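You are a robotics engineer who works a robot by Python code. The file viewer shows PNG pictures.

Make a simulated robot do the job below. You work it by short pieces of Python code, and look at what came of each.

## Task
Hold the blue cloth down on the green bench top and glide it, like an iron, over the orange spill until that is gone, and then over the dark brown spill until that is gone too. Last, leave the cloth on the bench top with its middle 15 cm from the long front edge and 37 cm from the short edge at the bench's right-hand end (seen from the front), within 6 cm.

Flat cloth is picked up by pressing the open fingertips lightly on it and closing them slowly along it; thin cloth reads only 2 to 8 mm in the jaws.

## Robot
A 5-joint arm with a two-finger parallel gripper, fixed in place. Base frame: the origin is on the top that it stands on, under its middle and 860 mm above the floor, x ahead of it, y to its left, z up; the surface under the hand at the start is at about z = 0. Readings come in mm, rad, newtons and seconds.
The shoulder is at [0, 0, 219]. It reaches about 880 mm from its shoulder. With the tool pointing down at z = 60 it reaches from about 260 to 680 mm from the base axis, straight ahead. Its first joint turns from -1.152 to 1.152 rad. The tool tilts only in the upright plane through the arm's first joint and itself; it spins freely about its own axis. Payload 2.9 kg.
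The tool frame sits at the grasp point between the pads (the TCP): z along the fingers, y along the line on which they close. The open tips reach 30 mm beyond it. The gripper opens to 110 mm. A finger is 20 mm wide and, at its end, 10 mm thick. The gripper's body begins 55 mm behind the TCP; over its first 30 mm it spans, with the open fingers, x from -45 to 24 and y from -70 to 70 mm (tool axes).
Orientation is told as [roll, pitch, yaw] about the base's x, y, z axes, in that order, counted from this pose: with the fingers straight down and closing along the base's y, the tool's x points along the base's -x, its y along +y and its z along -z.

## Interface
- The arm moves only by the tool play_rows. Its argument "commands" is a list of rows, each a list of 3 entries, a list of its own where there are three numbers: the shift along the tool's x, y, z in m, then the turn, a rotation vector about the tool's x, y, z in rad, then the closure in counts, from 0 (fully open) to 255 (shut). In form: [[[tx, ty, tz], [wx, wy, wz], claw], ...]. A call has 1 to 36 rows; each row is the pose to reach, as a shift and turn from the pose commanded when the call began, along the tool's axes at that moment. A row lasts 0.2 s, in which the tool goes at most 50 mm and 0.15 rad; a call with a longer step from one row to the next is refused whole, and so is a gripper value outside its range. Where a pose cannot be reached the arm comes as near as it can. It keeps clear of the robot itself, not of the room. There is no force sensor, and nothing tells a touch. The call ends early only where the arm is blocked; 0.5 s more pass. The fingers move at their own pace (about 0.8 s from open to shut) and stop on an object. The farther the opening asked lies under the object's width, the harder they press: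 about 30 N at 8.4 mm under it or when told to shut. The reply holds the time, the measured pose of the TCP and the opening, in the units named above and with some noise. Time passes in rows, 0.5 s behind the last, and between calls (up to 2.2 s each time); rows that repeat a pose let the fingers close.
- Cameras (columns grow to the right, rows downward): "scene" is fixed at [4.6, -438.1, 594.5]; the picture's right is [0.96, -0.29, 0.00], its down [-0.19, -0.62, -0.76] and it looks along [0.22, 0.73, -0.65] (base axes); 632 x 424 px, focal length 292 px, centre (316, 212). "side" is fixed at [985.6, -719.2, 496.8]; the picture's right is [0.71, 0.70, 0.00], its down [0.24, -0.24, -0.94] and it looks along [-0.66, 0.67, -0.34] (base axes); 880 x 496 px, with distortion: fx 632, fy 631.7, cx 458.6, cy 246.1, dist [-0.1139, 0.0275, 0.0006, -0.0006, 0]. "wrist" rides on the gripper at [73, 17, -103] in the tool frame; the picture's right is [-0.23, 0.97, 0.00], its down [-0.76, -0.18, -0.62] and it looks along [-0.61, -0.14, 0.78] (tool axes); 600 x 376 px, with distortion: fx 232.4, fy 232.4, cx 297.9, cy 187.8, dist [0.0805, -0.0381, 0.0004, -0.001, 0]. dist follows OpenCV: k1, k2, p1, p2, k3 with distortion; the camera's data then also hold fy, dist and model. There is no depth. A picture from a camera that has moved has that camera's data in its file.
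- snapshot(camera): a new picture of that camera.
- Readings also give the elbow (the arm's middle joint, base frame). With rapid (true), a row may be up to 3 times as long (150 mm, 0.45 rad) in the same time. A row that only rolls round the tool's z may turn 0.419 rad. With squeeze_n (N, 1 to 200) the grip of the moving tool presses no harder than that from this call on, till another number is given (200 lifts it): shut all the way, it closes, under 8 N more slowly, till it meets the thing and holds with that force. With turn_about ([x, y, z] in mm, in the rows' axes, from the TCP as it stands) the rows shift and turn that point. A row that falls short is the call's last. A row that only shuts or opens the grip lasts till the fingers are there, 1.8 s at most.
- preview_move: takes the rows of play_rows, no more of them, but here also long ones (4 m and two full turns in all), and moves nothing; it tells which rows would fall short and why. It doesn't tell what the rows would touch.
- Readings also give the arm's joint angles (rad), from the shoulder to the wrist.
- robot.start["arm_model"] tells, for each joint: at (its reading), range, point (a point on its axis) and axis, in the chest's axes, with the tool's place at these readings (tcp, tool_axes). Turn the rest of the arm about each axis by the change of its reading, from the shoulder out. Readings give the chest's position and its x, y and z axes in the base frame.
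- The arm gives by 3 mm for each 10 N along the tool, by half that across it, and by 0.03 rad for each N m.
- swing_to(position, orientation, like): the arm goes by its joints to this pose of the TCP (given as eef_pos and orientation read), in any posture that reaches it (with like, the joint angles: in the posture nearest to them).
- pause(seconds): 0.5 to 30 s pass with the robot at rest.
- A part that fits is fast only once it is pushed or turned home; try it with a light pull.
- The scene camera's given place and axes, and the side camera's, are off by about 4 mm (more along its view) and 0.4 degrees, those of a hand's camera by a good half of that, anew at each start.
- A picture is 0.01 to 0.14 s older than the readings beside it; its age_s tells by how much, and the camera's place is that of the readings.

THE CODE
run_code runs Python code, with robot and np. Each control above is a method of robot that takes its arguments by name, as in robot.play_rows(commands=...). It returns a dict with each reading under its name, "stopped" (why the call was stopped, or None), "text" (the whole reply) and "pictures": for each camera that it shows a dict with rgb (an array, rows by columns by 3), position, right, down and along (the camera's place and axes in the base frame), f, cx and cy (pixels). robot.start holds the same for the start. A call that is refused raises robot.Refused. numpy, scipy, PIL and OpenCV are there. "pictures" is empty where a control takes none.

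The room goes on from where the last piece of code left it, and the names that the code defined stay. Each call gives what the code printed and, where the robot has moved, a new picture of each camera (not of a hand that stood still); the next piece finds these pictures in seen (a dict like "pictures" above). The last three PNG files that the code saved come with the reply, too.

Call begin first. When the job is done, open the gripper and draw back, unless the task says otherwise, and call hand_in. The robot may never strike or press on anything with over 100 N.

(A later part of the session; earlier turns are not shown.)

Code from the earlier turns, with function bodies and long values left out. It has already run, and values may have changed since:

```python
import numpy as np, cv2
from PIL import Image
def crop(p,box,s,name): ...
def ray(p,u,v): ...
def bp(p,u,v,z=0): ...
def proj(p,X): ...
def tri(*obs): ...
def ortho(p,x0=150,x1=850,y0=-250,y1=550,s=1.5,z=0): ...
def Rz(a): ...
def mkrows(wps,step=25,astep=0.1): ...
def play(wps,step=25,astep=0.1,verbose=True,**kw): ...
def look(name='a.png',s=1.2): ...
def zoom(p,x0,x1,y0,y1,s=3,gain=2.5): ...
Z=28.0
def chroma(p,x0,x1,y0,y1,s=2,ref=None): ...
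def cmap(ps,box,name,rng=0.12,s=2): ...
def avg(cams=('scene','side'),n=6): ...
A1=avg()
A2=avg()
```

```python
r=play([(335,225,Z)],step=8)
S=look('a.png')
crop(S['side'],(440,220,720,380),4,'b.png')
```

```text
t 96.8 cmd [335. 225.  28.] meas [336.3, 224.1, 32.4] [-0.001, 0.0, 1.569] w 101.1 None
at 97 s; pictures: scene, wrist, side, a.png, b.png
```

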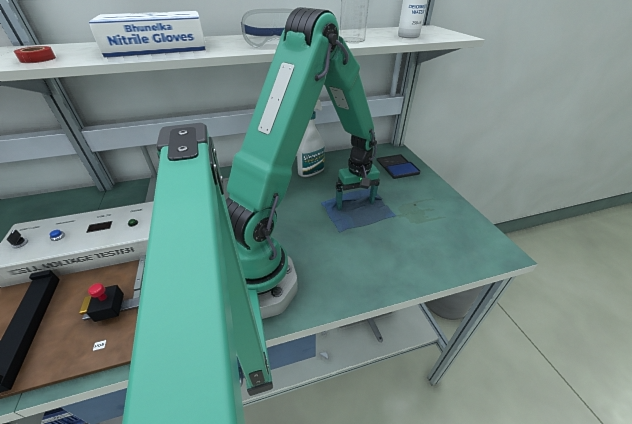

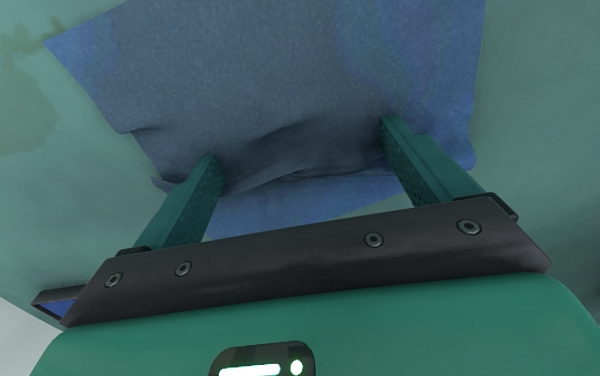

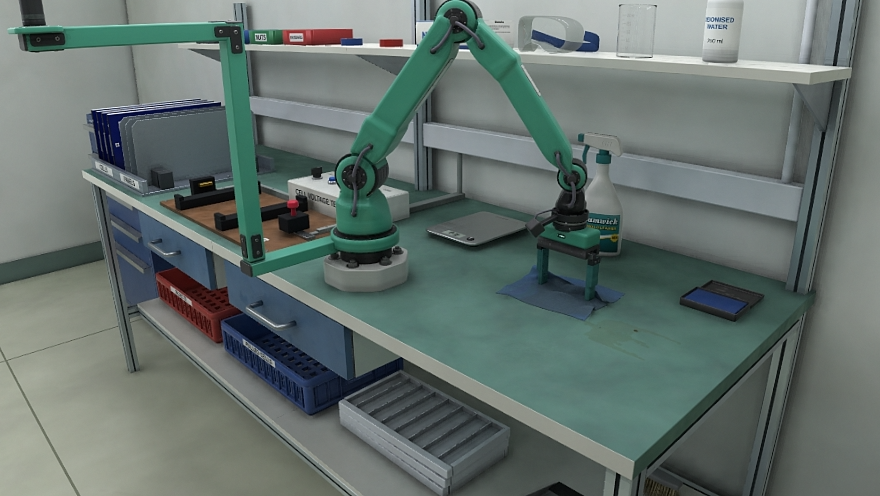

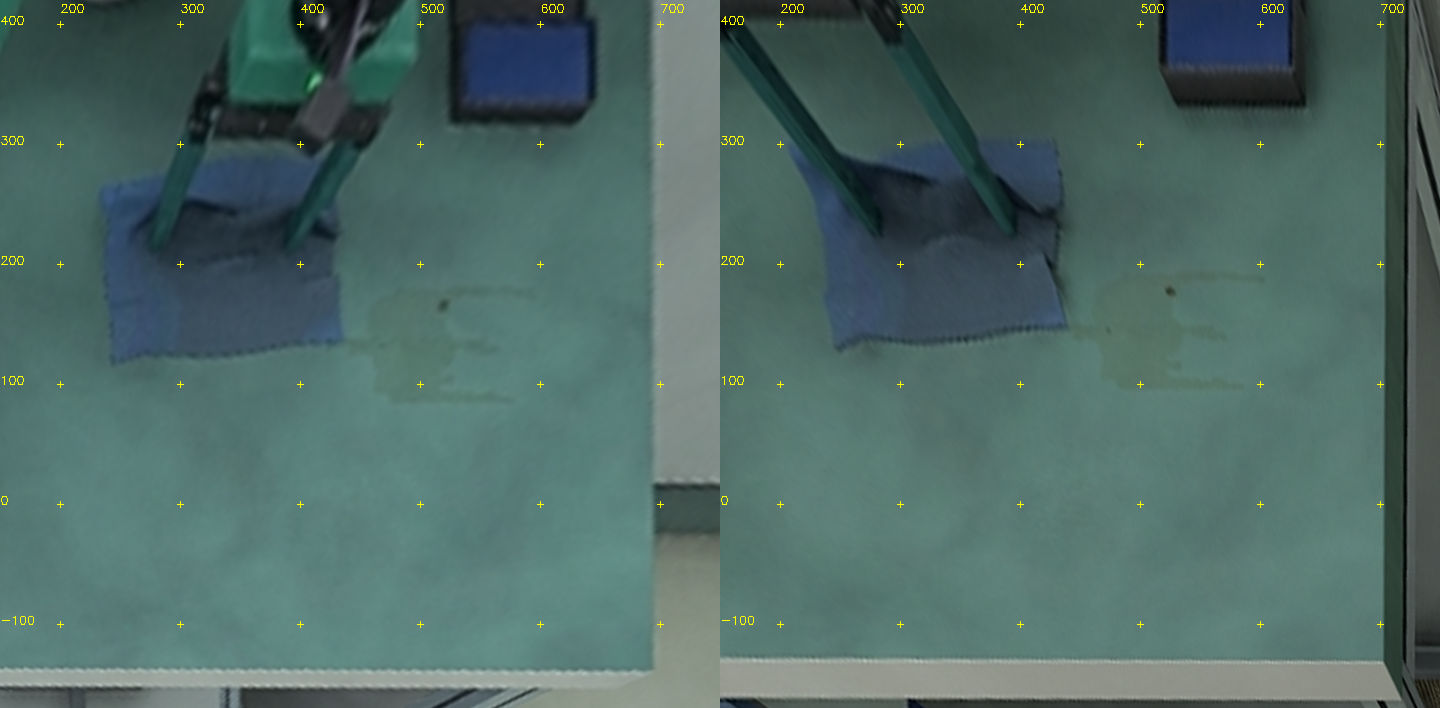

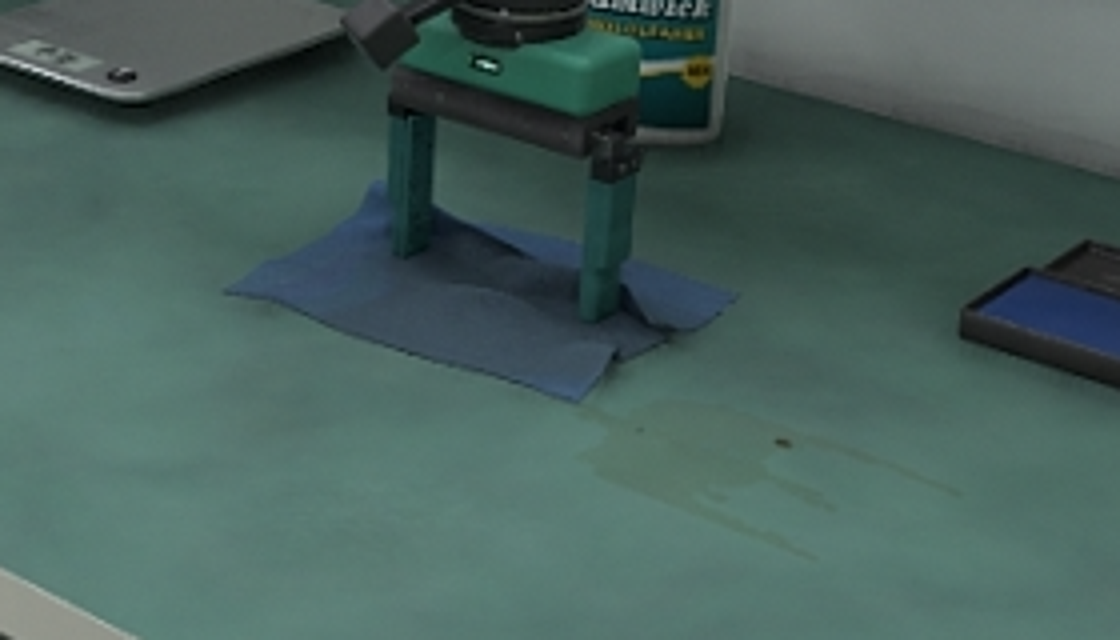

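```python
r=play([(335,225,65)],step=8)
r=play([(337,163,65)],step=20)
r=play([(337,163,37),(337,163,Z),(337,163,Z)],step=6)
r=play([(337,85,Z)],step=8)
S=look('a.png')
crop(S['side'],(420,220,700,380),4,'b.png')
```

```text
t 98.3 cmd [335. 225.  65.] meas [335.4, 225.9, 63.7] [0.001, 0.0, 1.571] w 101.2 None
t 99.7 cmd [337. 163.  65.] meas [336.2, 163.8, 65.9] [-0.001, 0.0, 1.571] w 101.2 None
t 101.4 cmd [337. 163.  28.] meas [339.1, 162.2, 31.2] [-0.001, 0.0, 1.571] w 101.2 None
t 103.9 cmd [337.  85.  28.] meas [337.7, 85.3, 31.3] [-0.001, 0.0, 1.571] w 101.2 None
at 104 s; pictures: scene, wrist, side, a.png, b.png
```

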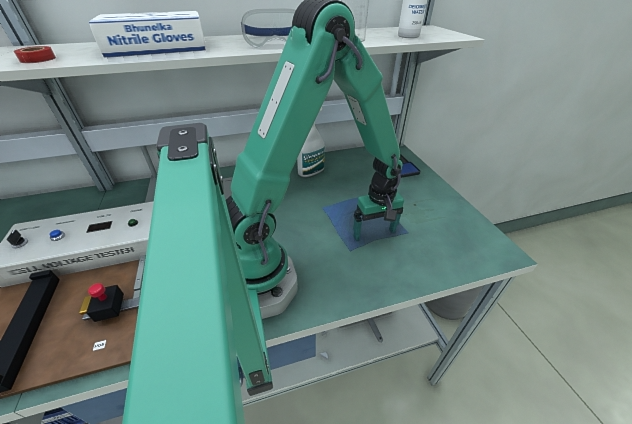

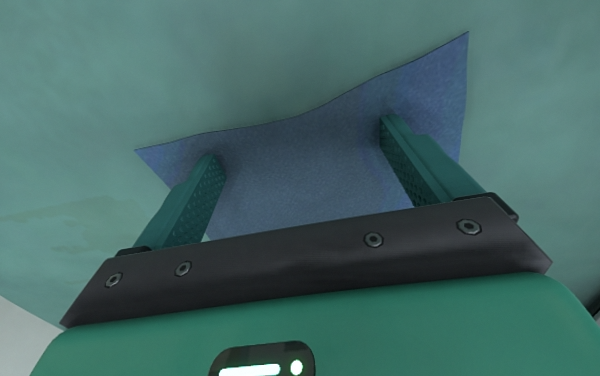

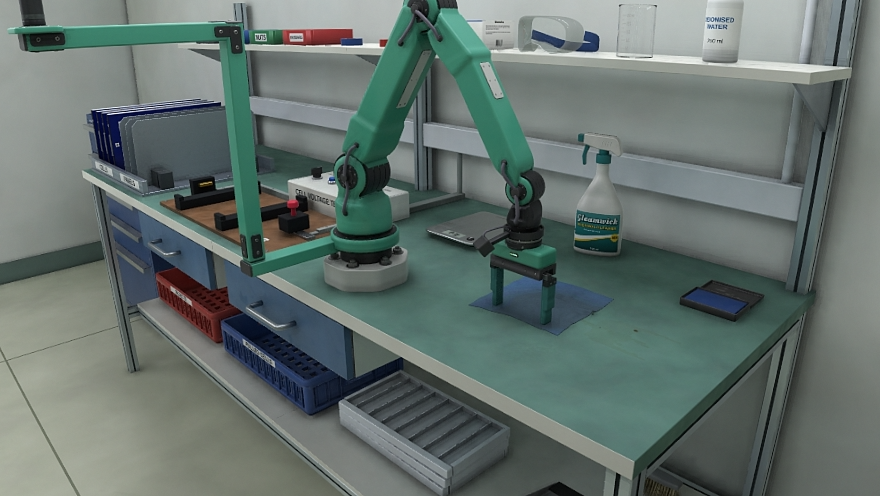

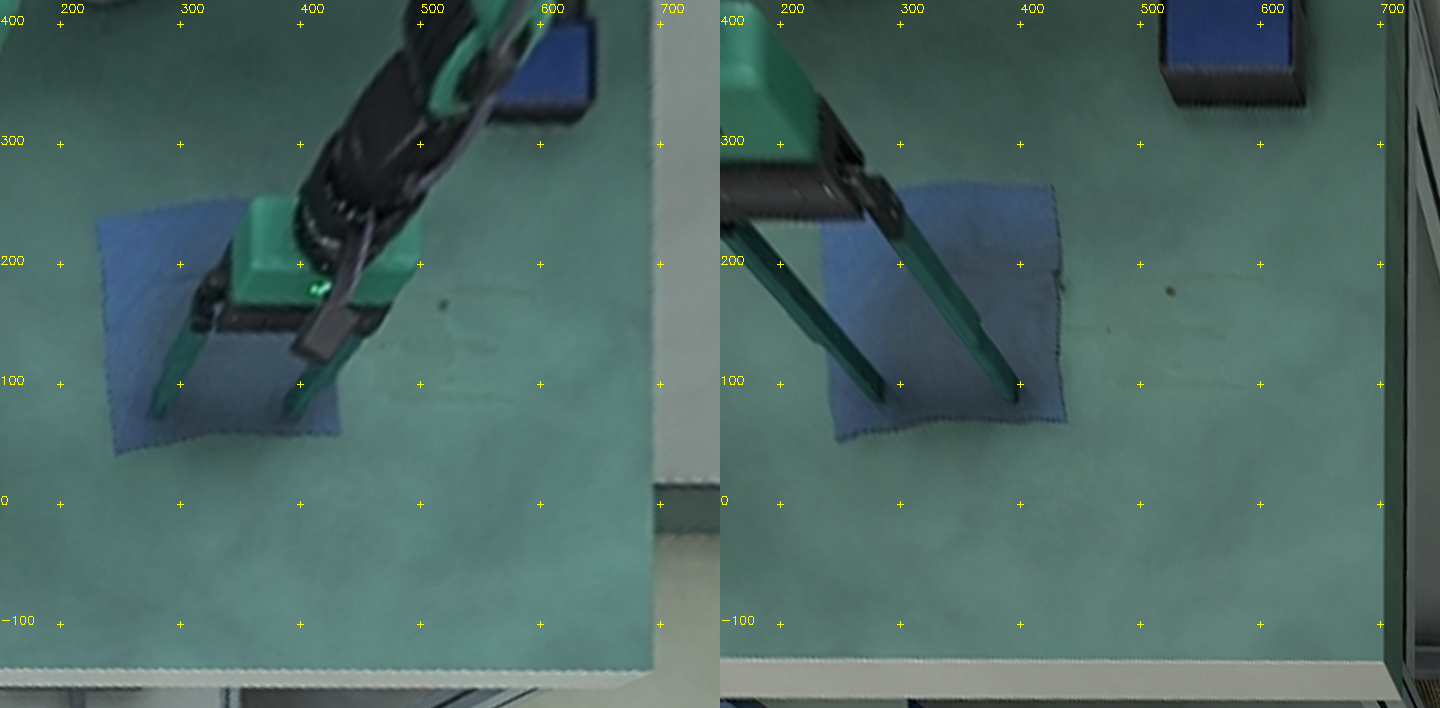

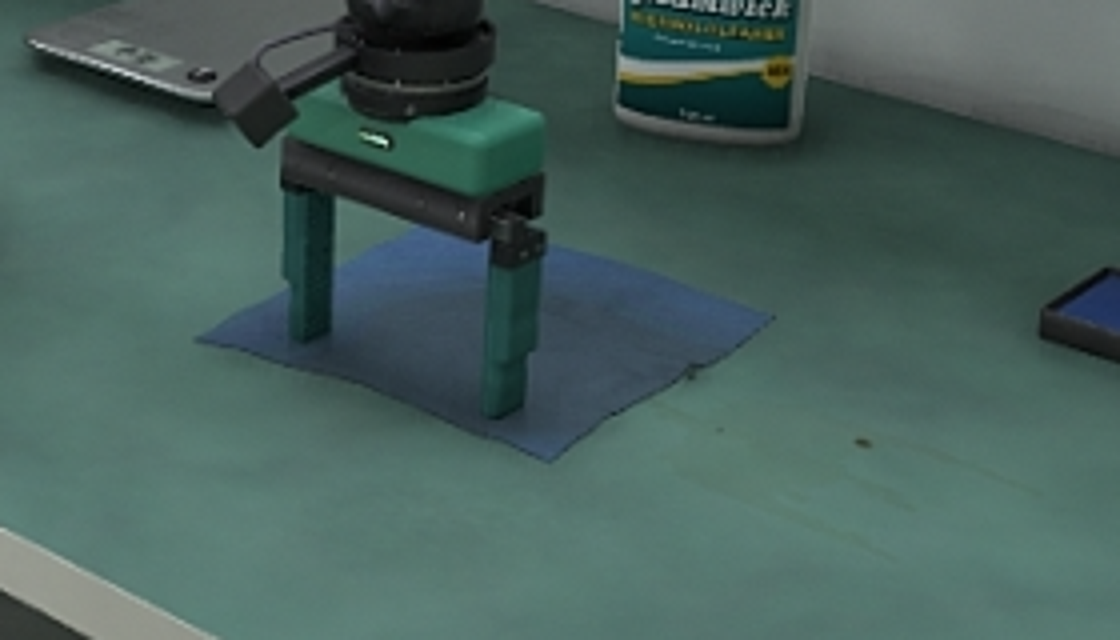

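```python
r=play([(337,85,62)],step=8)
r=play([(398,160,62,0.0)],step=20,astep=0.14)
r=play([(398,160,37),(398,160,Z),(398,160,Z)],step=6)
S=look('b.png')
r=play([(470,135,Z),(615,125,Z)],step=7)
S=look('a.png')
```

```text
t 105.4 cmd [337.  85.  62.] meas [337.2, 83.5, 62.5] [-0.001, 0.0, 1.571] w 101.2 None
t 108.3 cmd [398. 160.  62.] meas [398.0, 159.9, 61.6] [-0.002, 0.003, 0.002] w 101.2 None
t 110.1 cmd [398. 160.  28.] meas [398.1, 159.6, 31.9] [0.0, 0.001, 0.004] w 101.2 None
t 117.0 cmd [615. 125.  28.] meas [614.1, 125.7, 31.1] [0.001, 0.003, 0.004] w 101.1 None
at 117 s; pictures: scene, wrist, side, b.png, a.png
```

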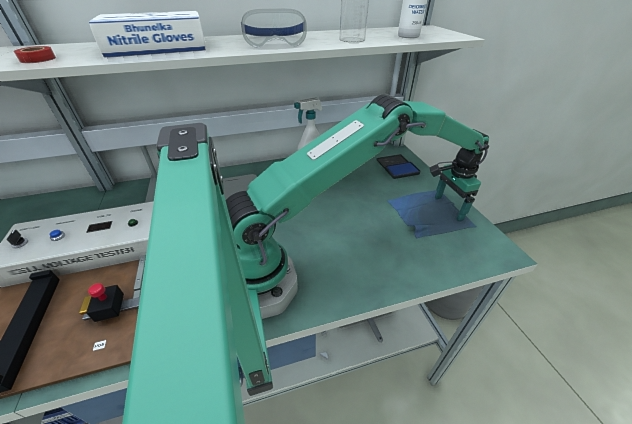

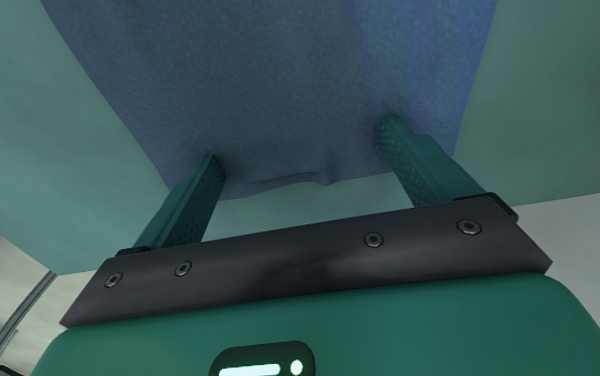

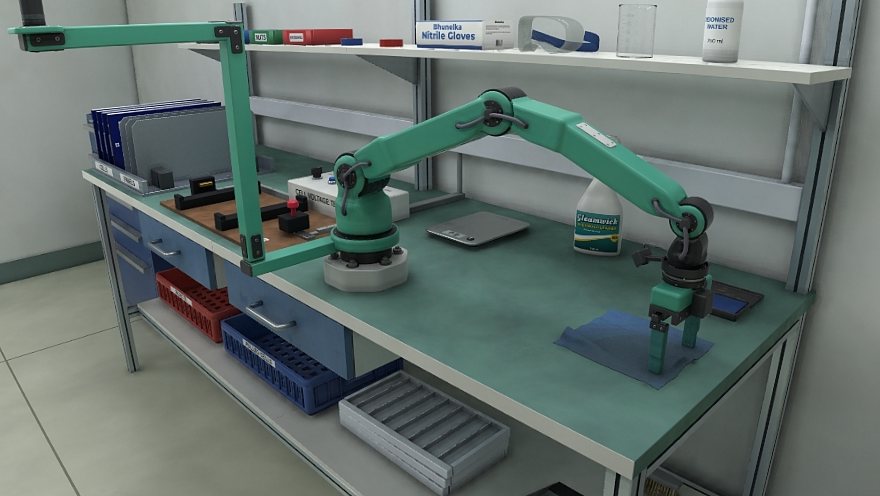

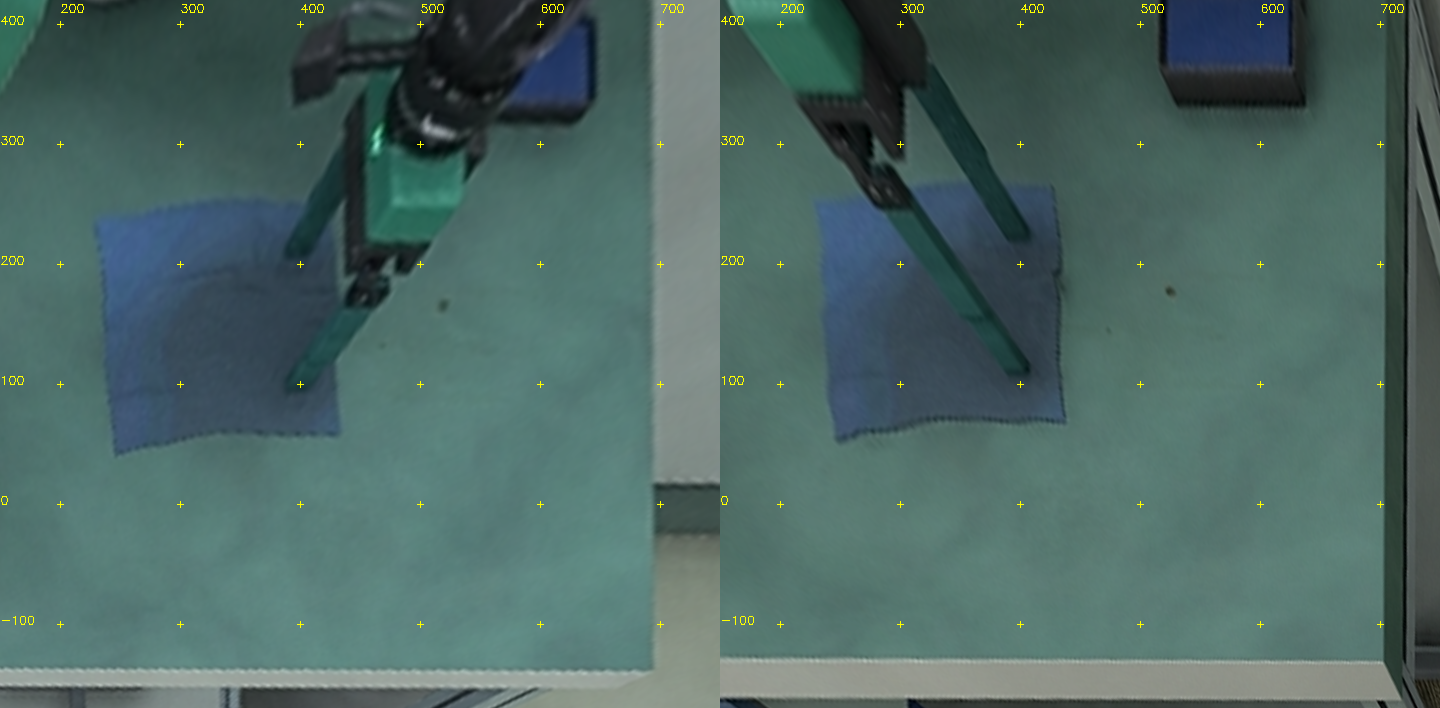

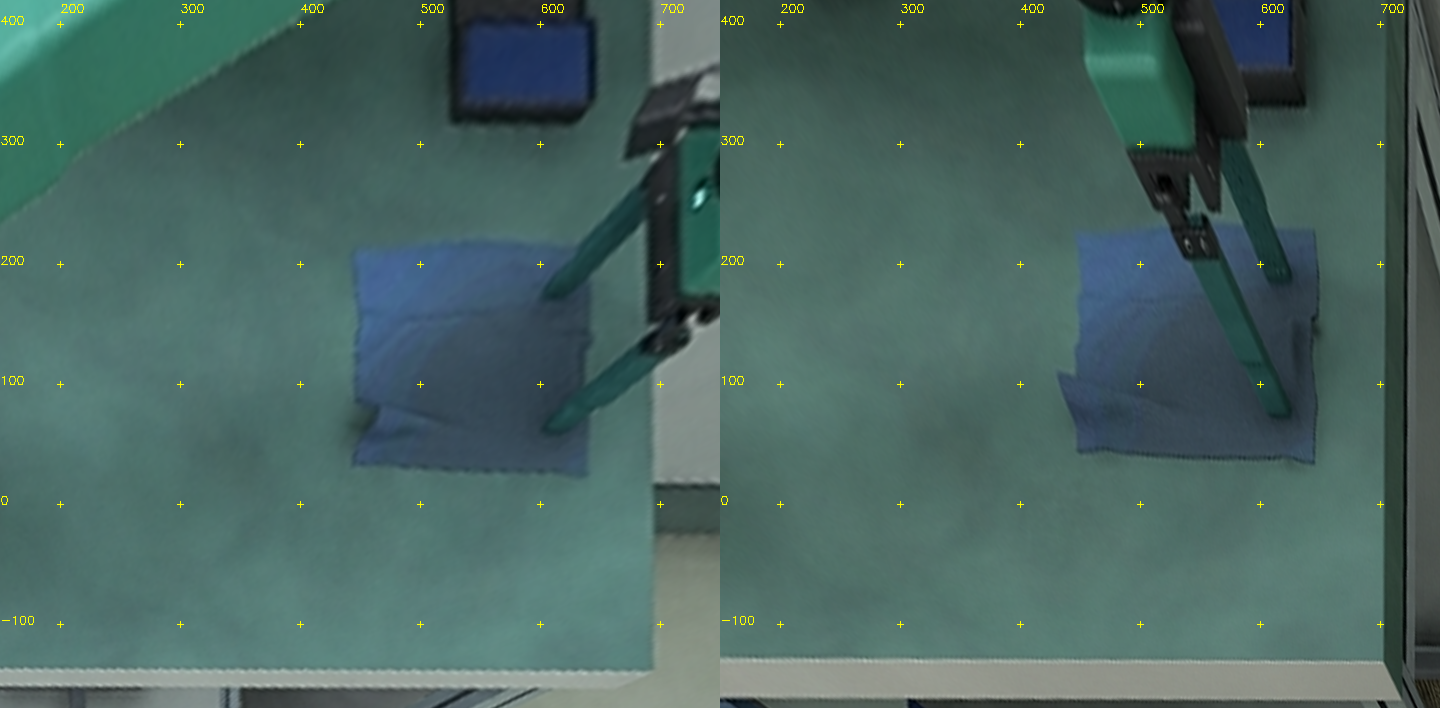

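```python
r=play([(615,125,68)],step=8)
r=play([(484,114,68)],step=22)
r=play([(484,114,37),(484,114,Z),(484,114,Z)],step=6)
r=play([(400,114,Z),(270,100,Z)],step=7)
S=look('b.png')
A3=avg()
cmap([A3['scene'],A3['side']],(400,690,0,260),'a.png',rng=0.1)
Image.fromarray(np.hstack([zoom(p,400,690,0,260,2.5,4) for p in (A3['scene'],A3['side'])])).save('c.png')
```

```text
t 118.4 cmd [615. 125.  68.] meas [615.6, 124.8, 68.3] [0.001, 0.003, 0.003] w 101.2 None
t 120.1 cmd [484. 114.  68.] meas [483.7, 113.6, 66.5] [0.001, 0.001, 0.003] w 101.2 None
t 122.1 cmd [484. 114.  28.] meas [484.3, 114.9, 31.4] [0.001, 0.001, 0.003] w 101.1 None
t 128.8 cmd [270. 100.  28.] meas [273.2, 102.1, 31.2] [0.002, -0.002, 0.005] w 101.1 None
at 129 s; pictures: scene, wrist, side, b.png, a.png, c.png
```

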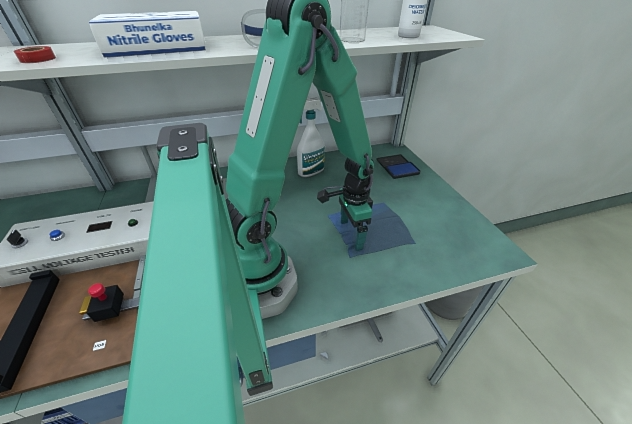

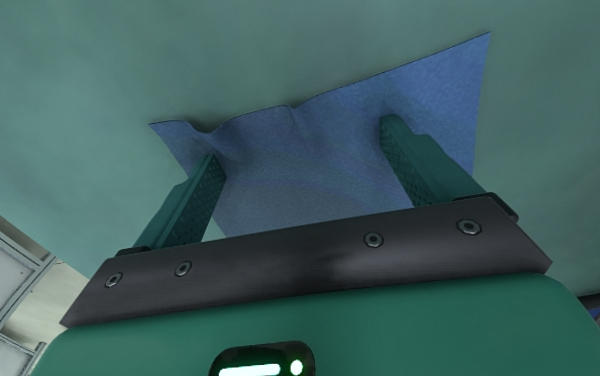

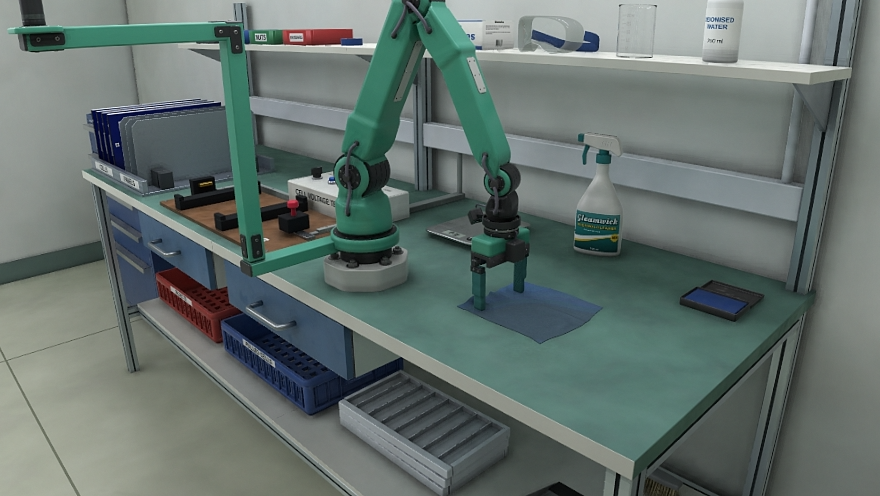

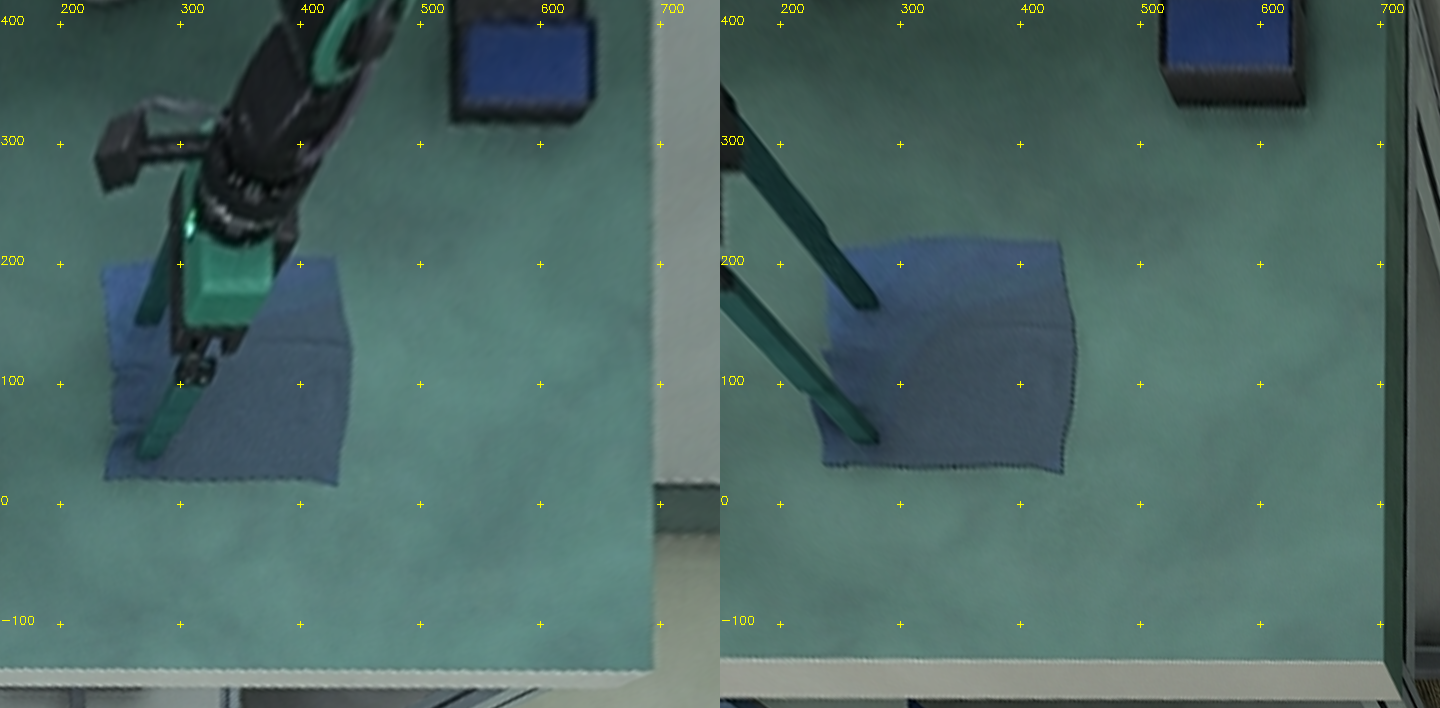

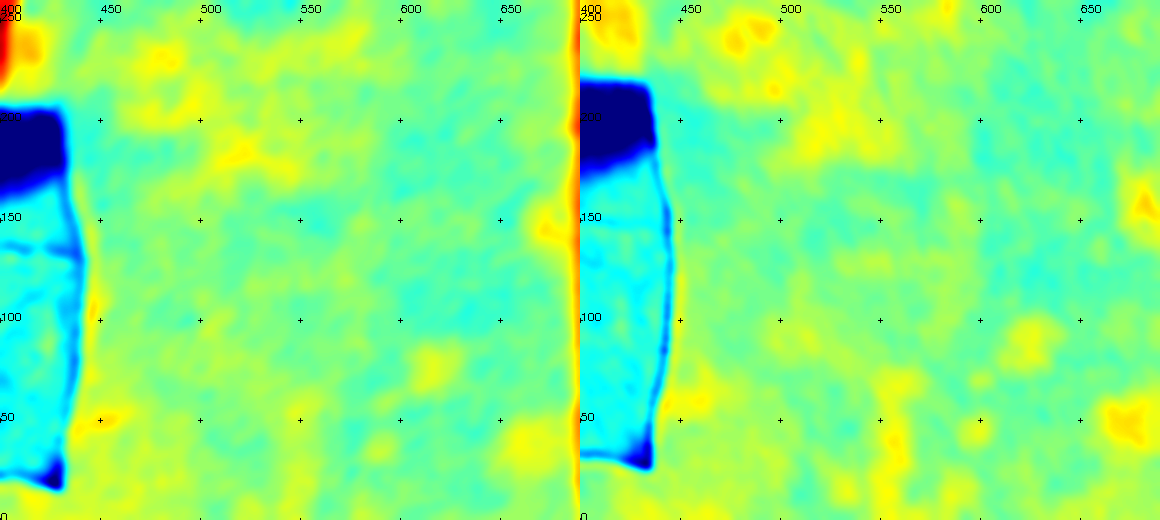

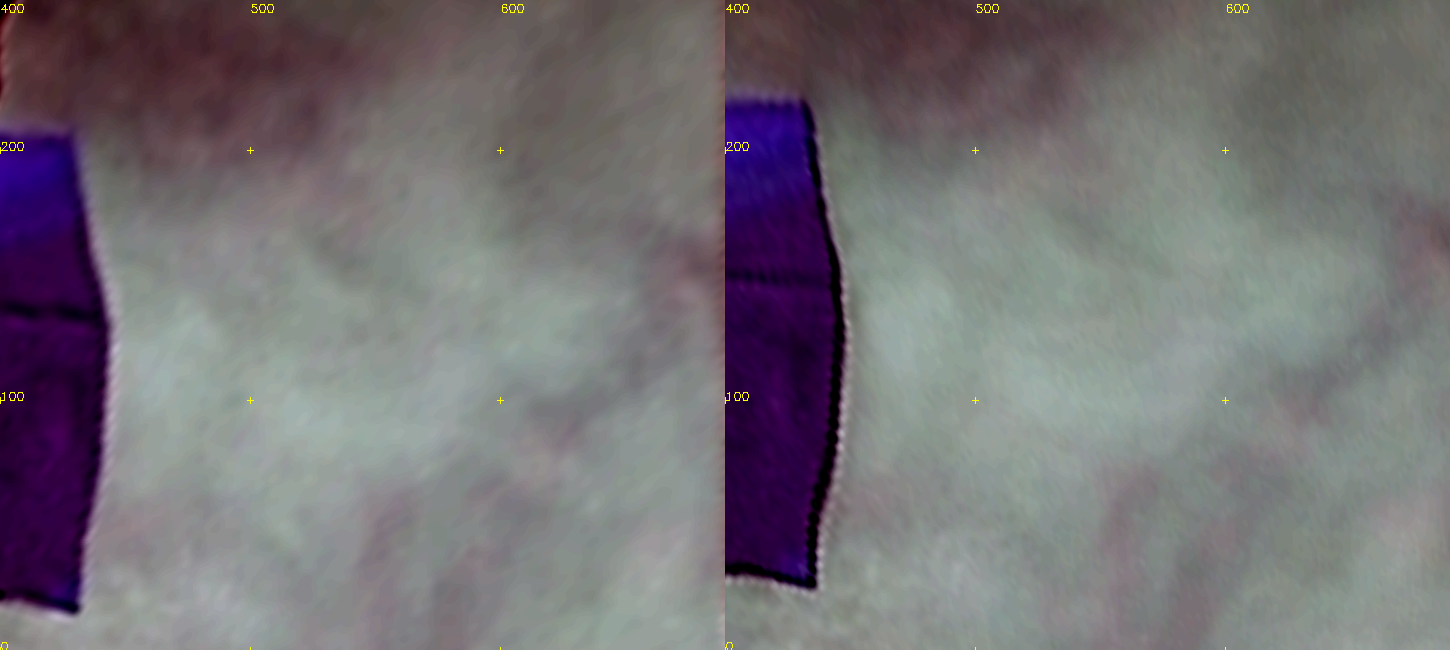

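```python
r=play([(270,100,68)],step=8)
r=play([(337,54,68,np.pi/2)],step=20,astep=0.14)
r=play([(337,54,37),(337,54,Z),(337,54,Z)],step=6)
r=play([(330,-49,Z),(330,-49,Z)],step=8)
r=play([(330,-49,70)],step=8)
r=play([(310,40,230,0.0,0)],step=25,astep=0.14)
S=look('a.png')
W=robot.snapshot(camera='wrist')['pictures']['wrist']
Image.fromarray(ortho(W,150,750,-170,420,1.5)).save('b.png')
```

```text
t 130.2 cmd [270. 100.  68.] meas [270.2, 102.8, 66.6] [-0.003, 0.002, 0.004] w 101.2 None
t 133.1 cmd [337.  54.  68.] meas [337.0, 54.2, 67.1] [0.001, 0.0, 1.576] w 101.2 None
t 135.1 cmd [337.  54.  28.] meas [337.0, 54.1, 32.4] [0.001, 0.0, 1.576] w 101.2 None
t 138.2 cmd [330. -49.  28.] meas [330.7, -47.7, 30.7] [0.001, 0.0, 1.576] w 101.1 None
t 139.8 cmd [330. -49.  70.] meas [330.7, -48.6, 71.5] [0.001, 0.0, 1.576] w 101.2 None
t 142.8 cmd [310.  40. 230.] meas [310.8, 41.1, 229.7] [0.0, -0.004, -0.002] w 109.2 None
at 143 s; pictures: scene, wrist, side, a.png, b.png
```

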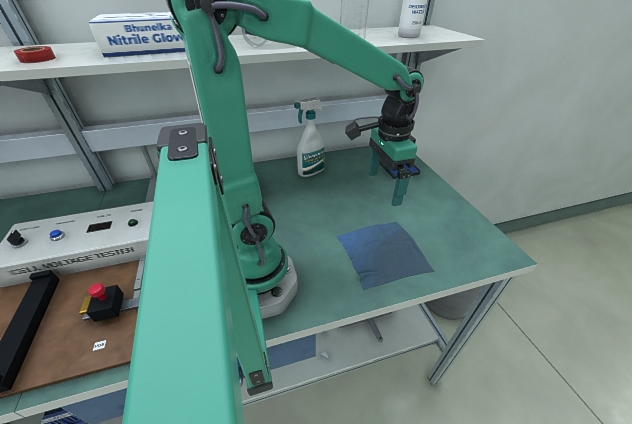

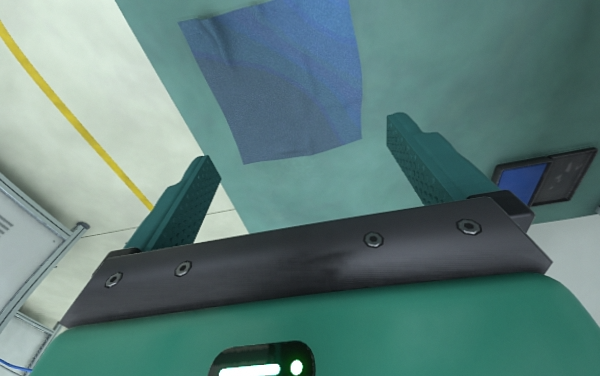

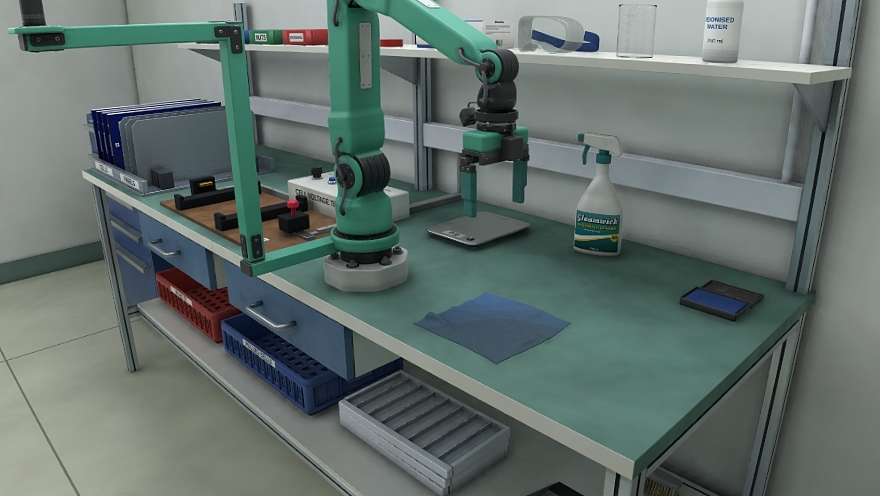

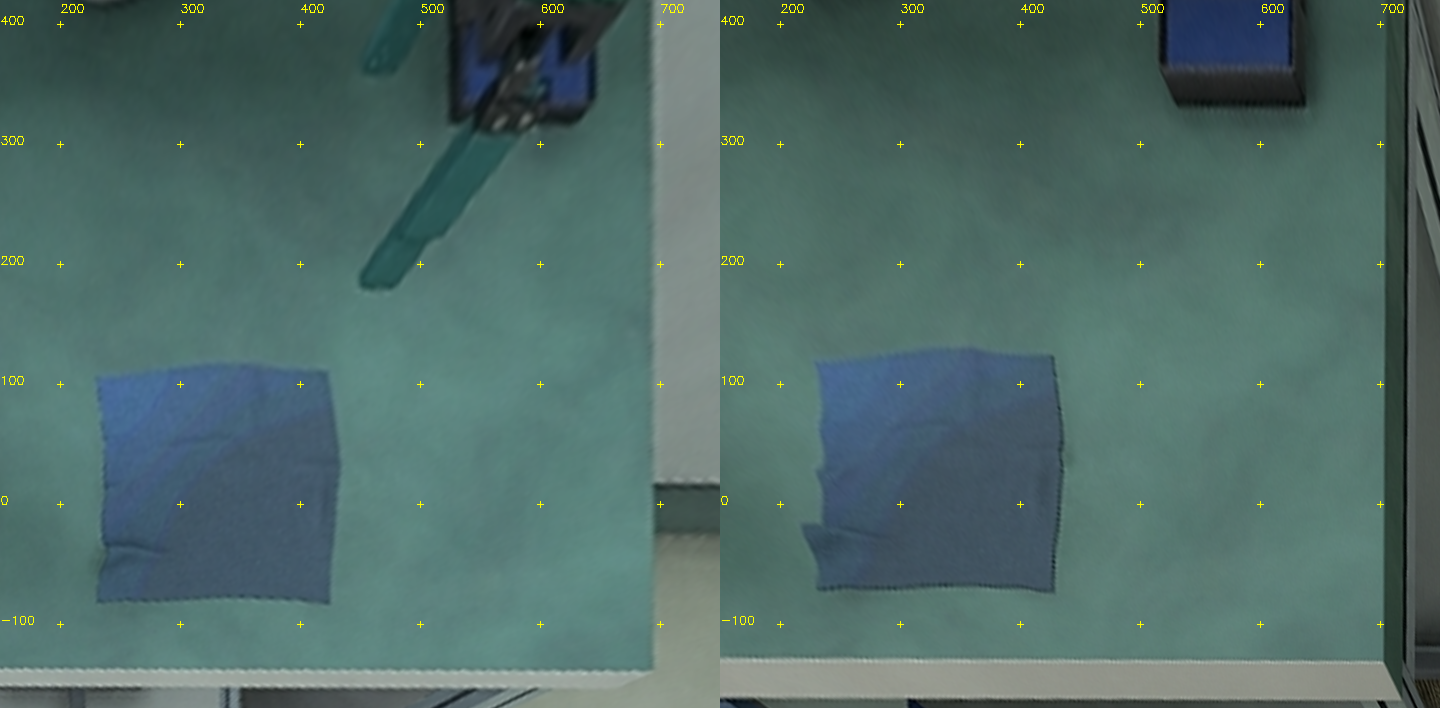

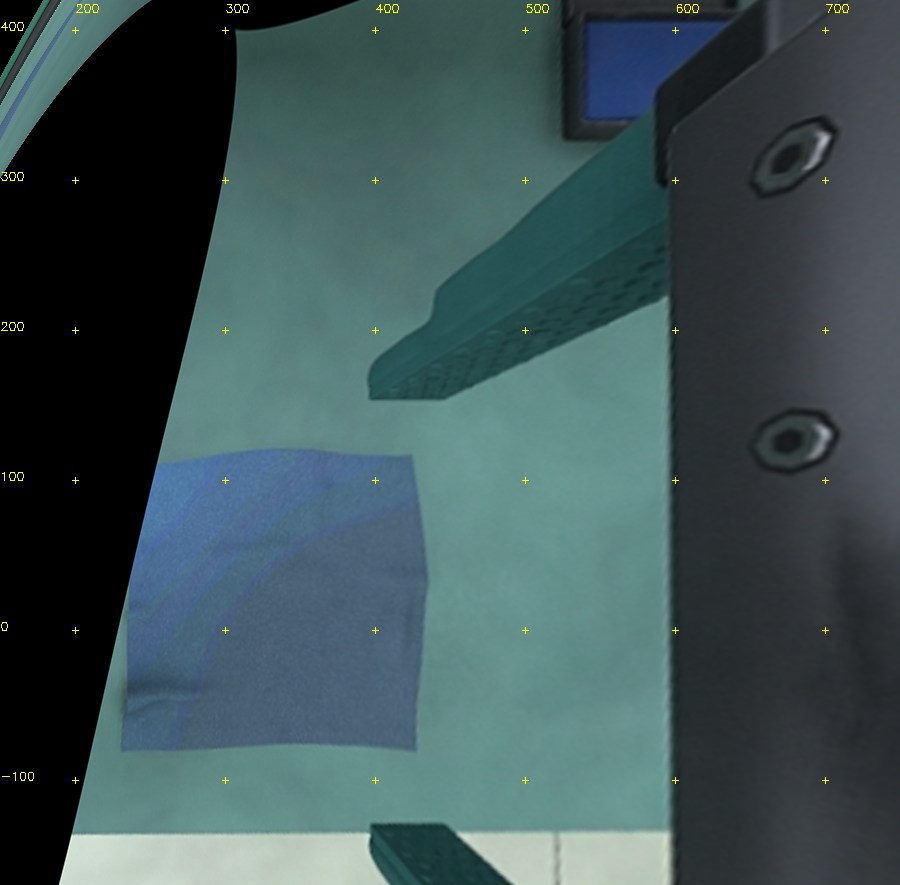

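```python
r=play([(480,130,170)],step=25)
W=robot.snapshot(camera='wrist')['pictures']['wrist']
Image.fromarray(W['rgb']).resize((1200,752),Image.BICUBIC).save('a.png')
r=play([(502,92,240)],step=25)
r=robot.pause(seconds=3)
S=look('b.png')
for k,(fe,re) in {'scene':(-137,693),'side':(-130,702)}.items():
    xs=np.arange(180,480.);ys=np.arange(-120,170.);X,Y=np.meshgrid(xs,ys)
    uv=proj(S[k],np.stack([X.ravel(),Y.ravel(),0*X.ravel()],1)).astype('f4').reshape(*X.shape,2)
    im=cv2.remap(S[k]['rgb'],uv[...,0]-.5,uv[...,1]-.5,cv2.INTER_LINEAR).astype(int)
    m=im[...,2]-im[...,1]>6
    print(k,'from front',Y[m].mean()-fe,'from right',re-X[m].mean(),'area',m.sum())
```

```text
t 145.2 cmd [480. 130. 170.] meas [479.7, 129.2, 172.2] [0.0, -0.001, 0.0] w 109.2 None
t 146.5 cmd [502.  92. 240.] meas [500.9, 92.7, 239.5] [0.0, -0.002, 0.0] w 109.2 None
scene from front 155.80025882104374 from right 362.24392562856536 area 37864
side from front 159.58480652258316 from right 371.33397178723953 area 38635
at 149 s; pictures: scene, wrist, side, a.png, b.png
```

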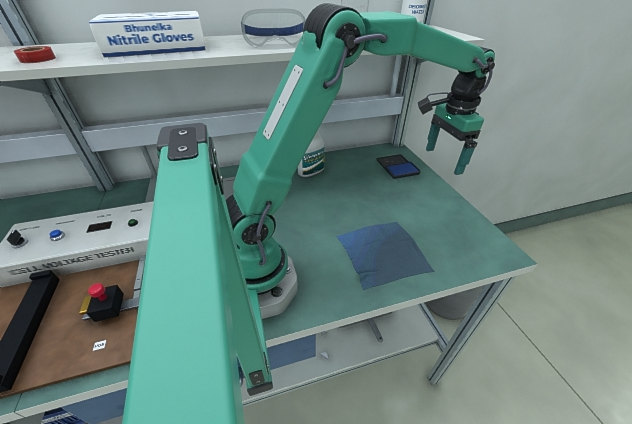

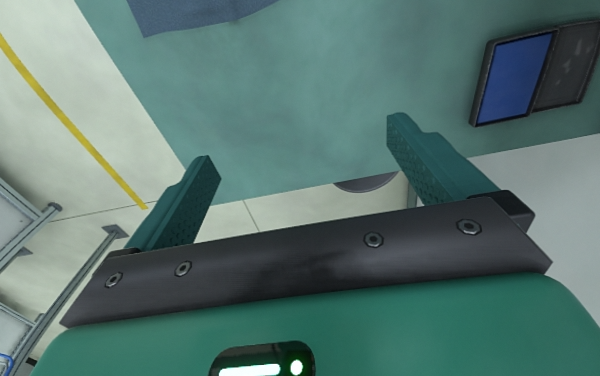

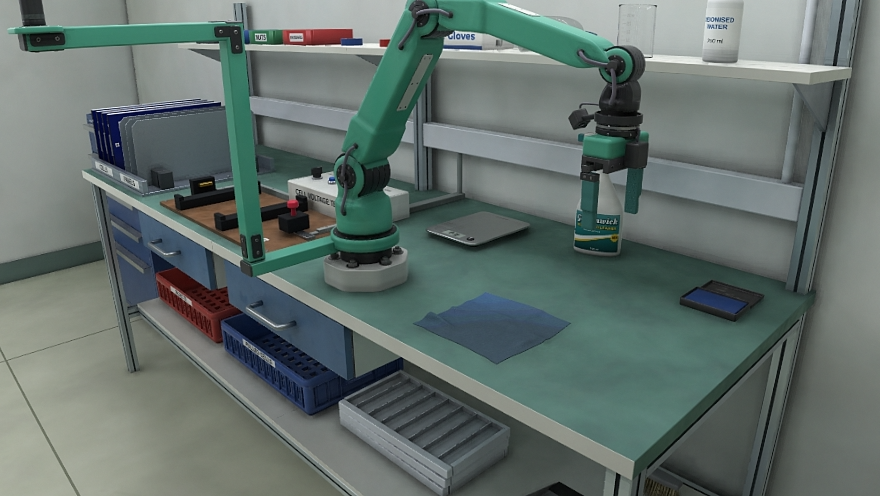

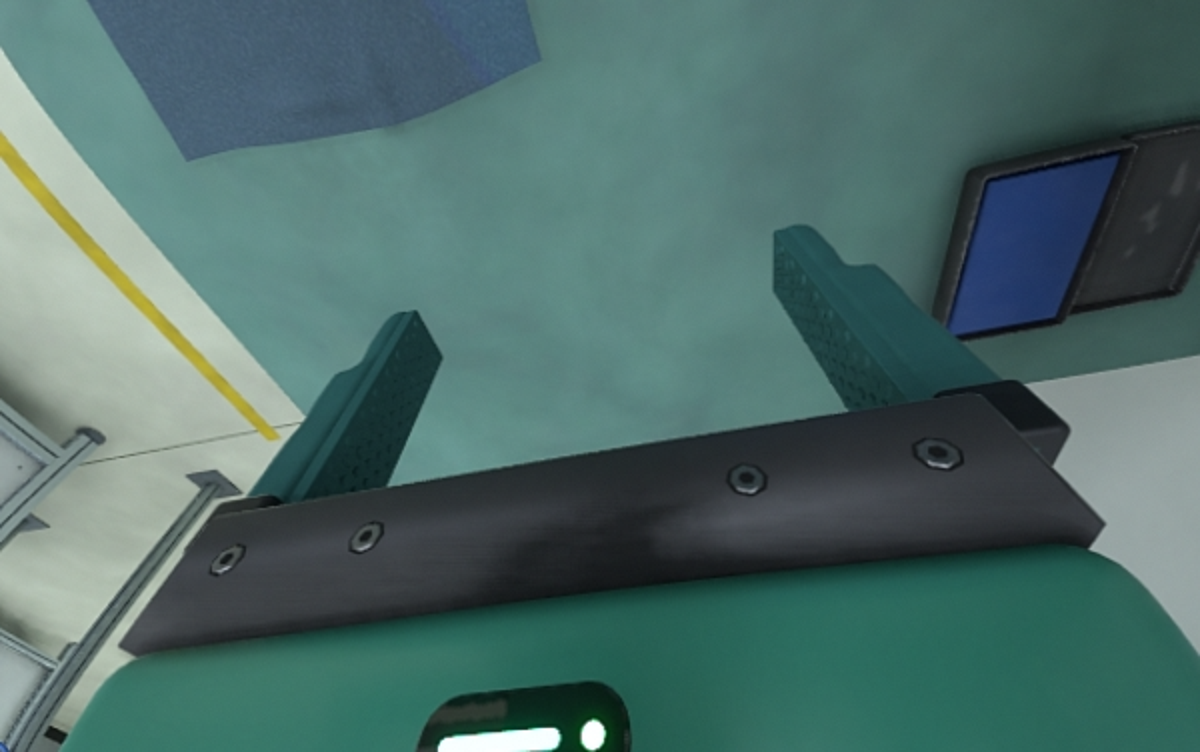

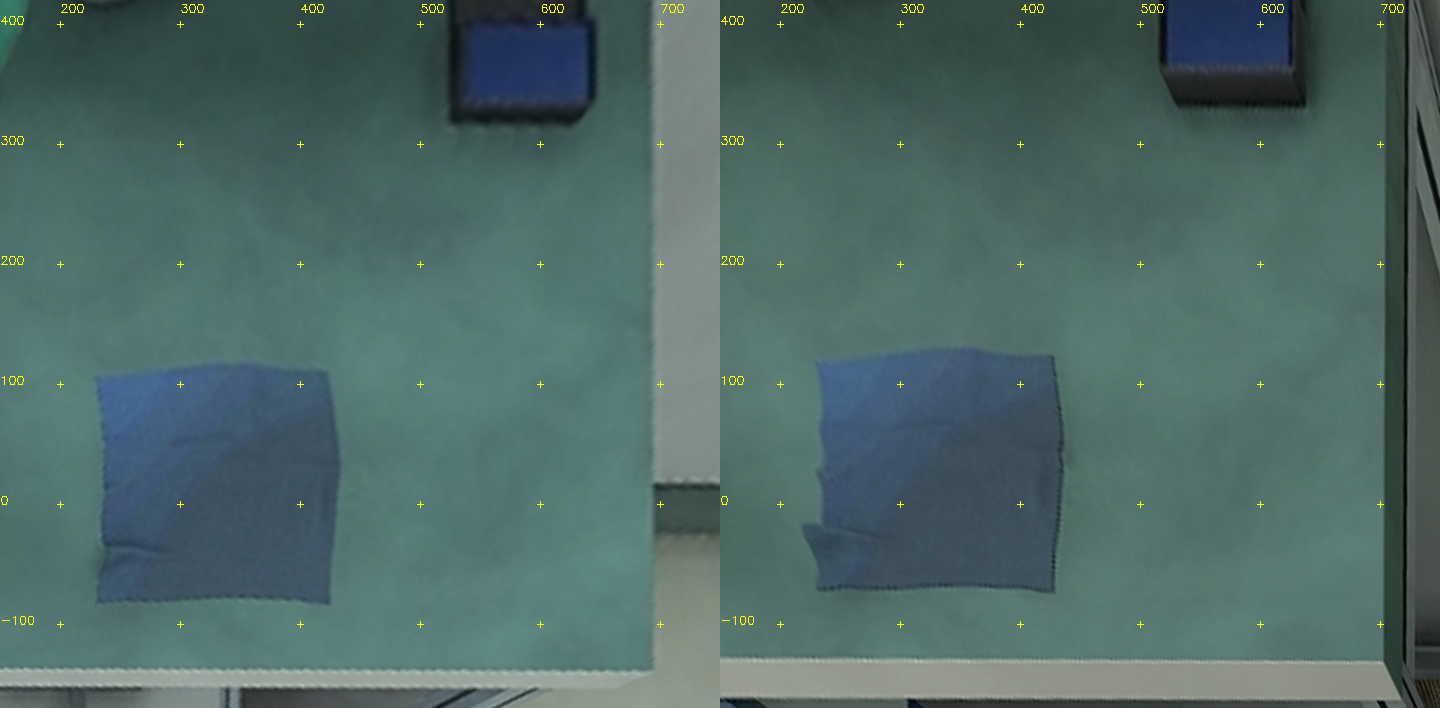

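Request:
hand_in()

```text
Handed in.
```

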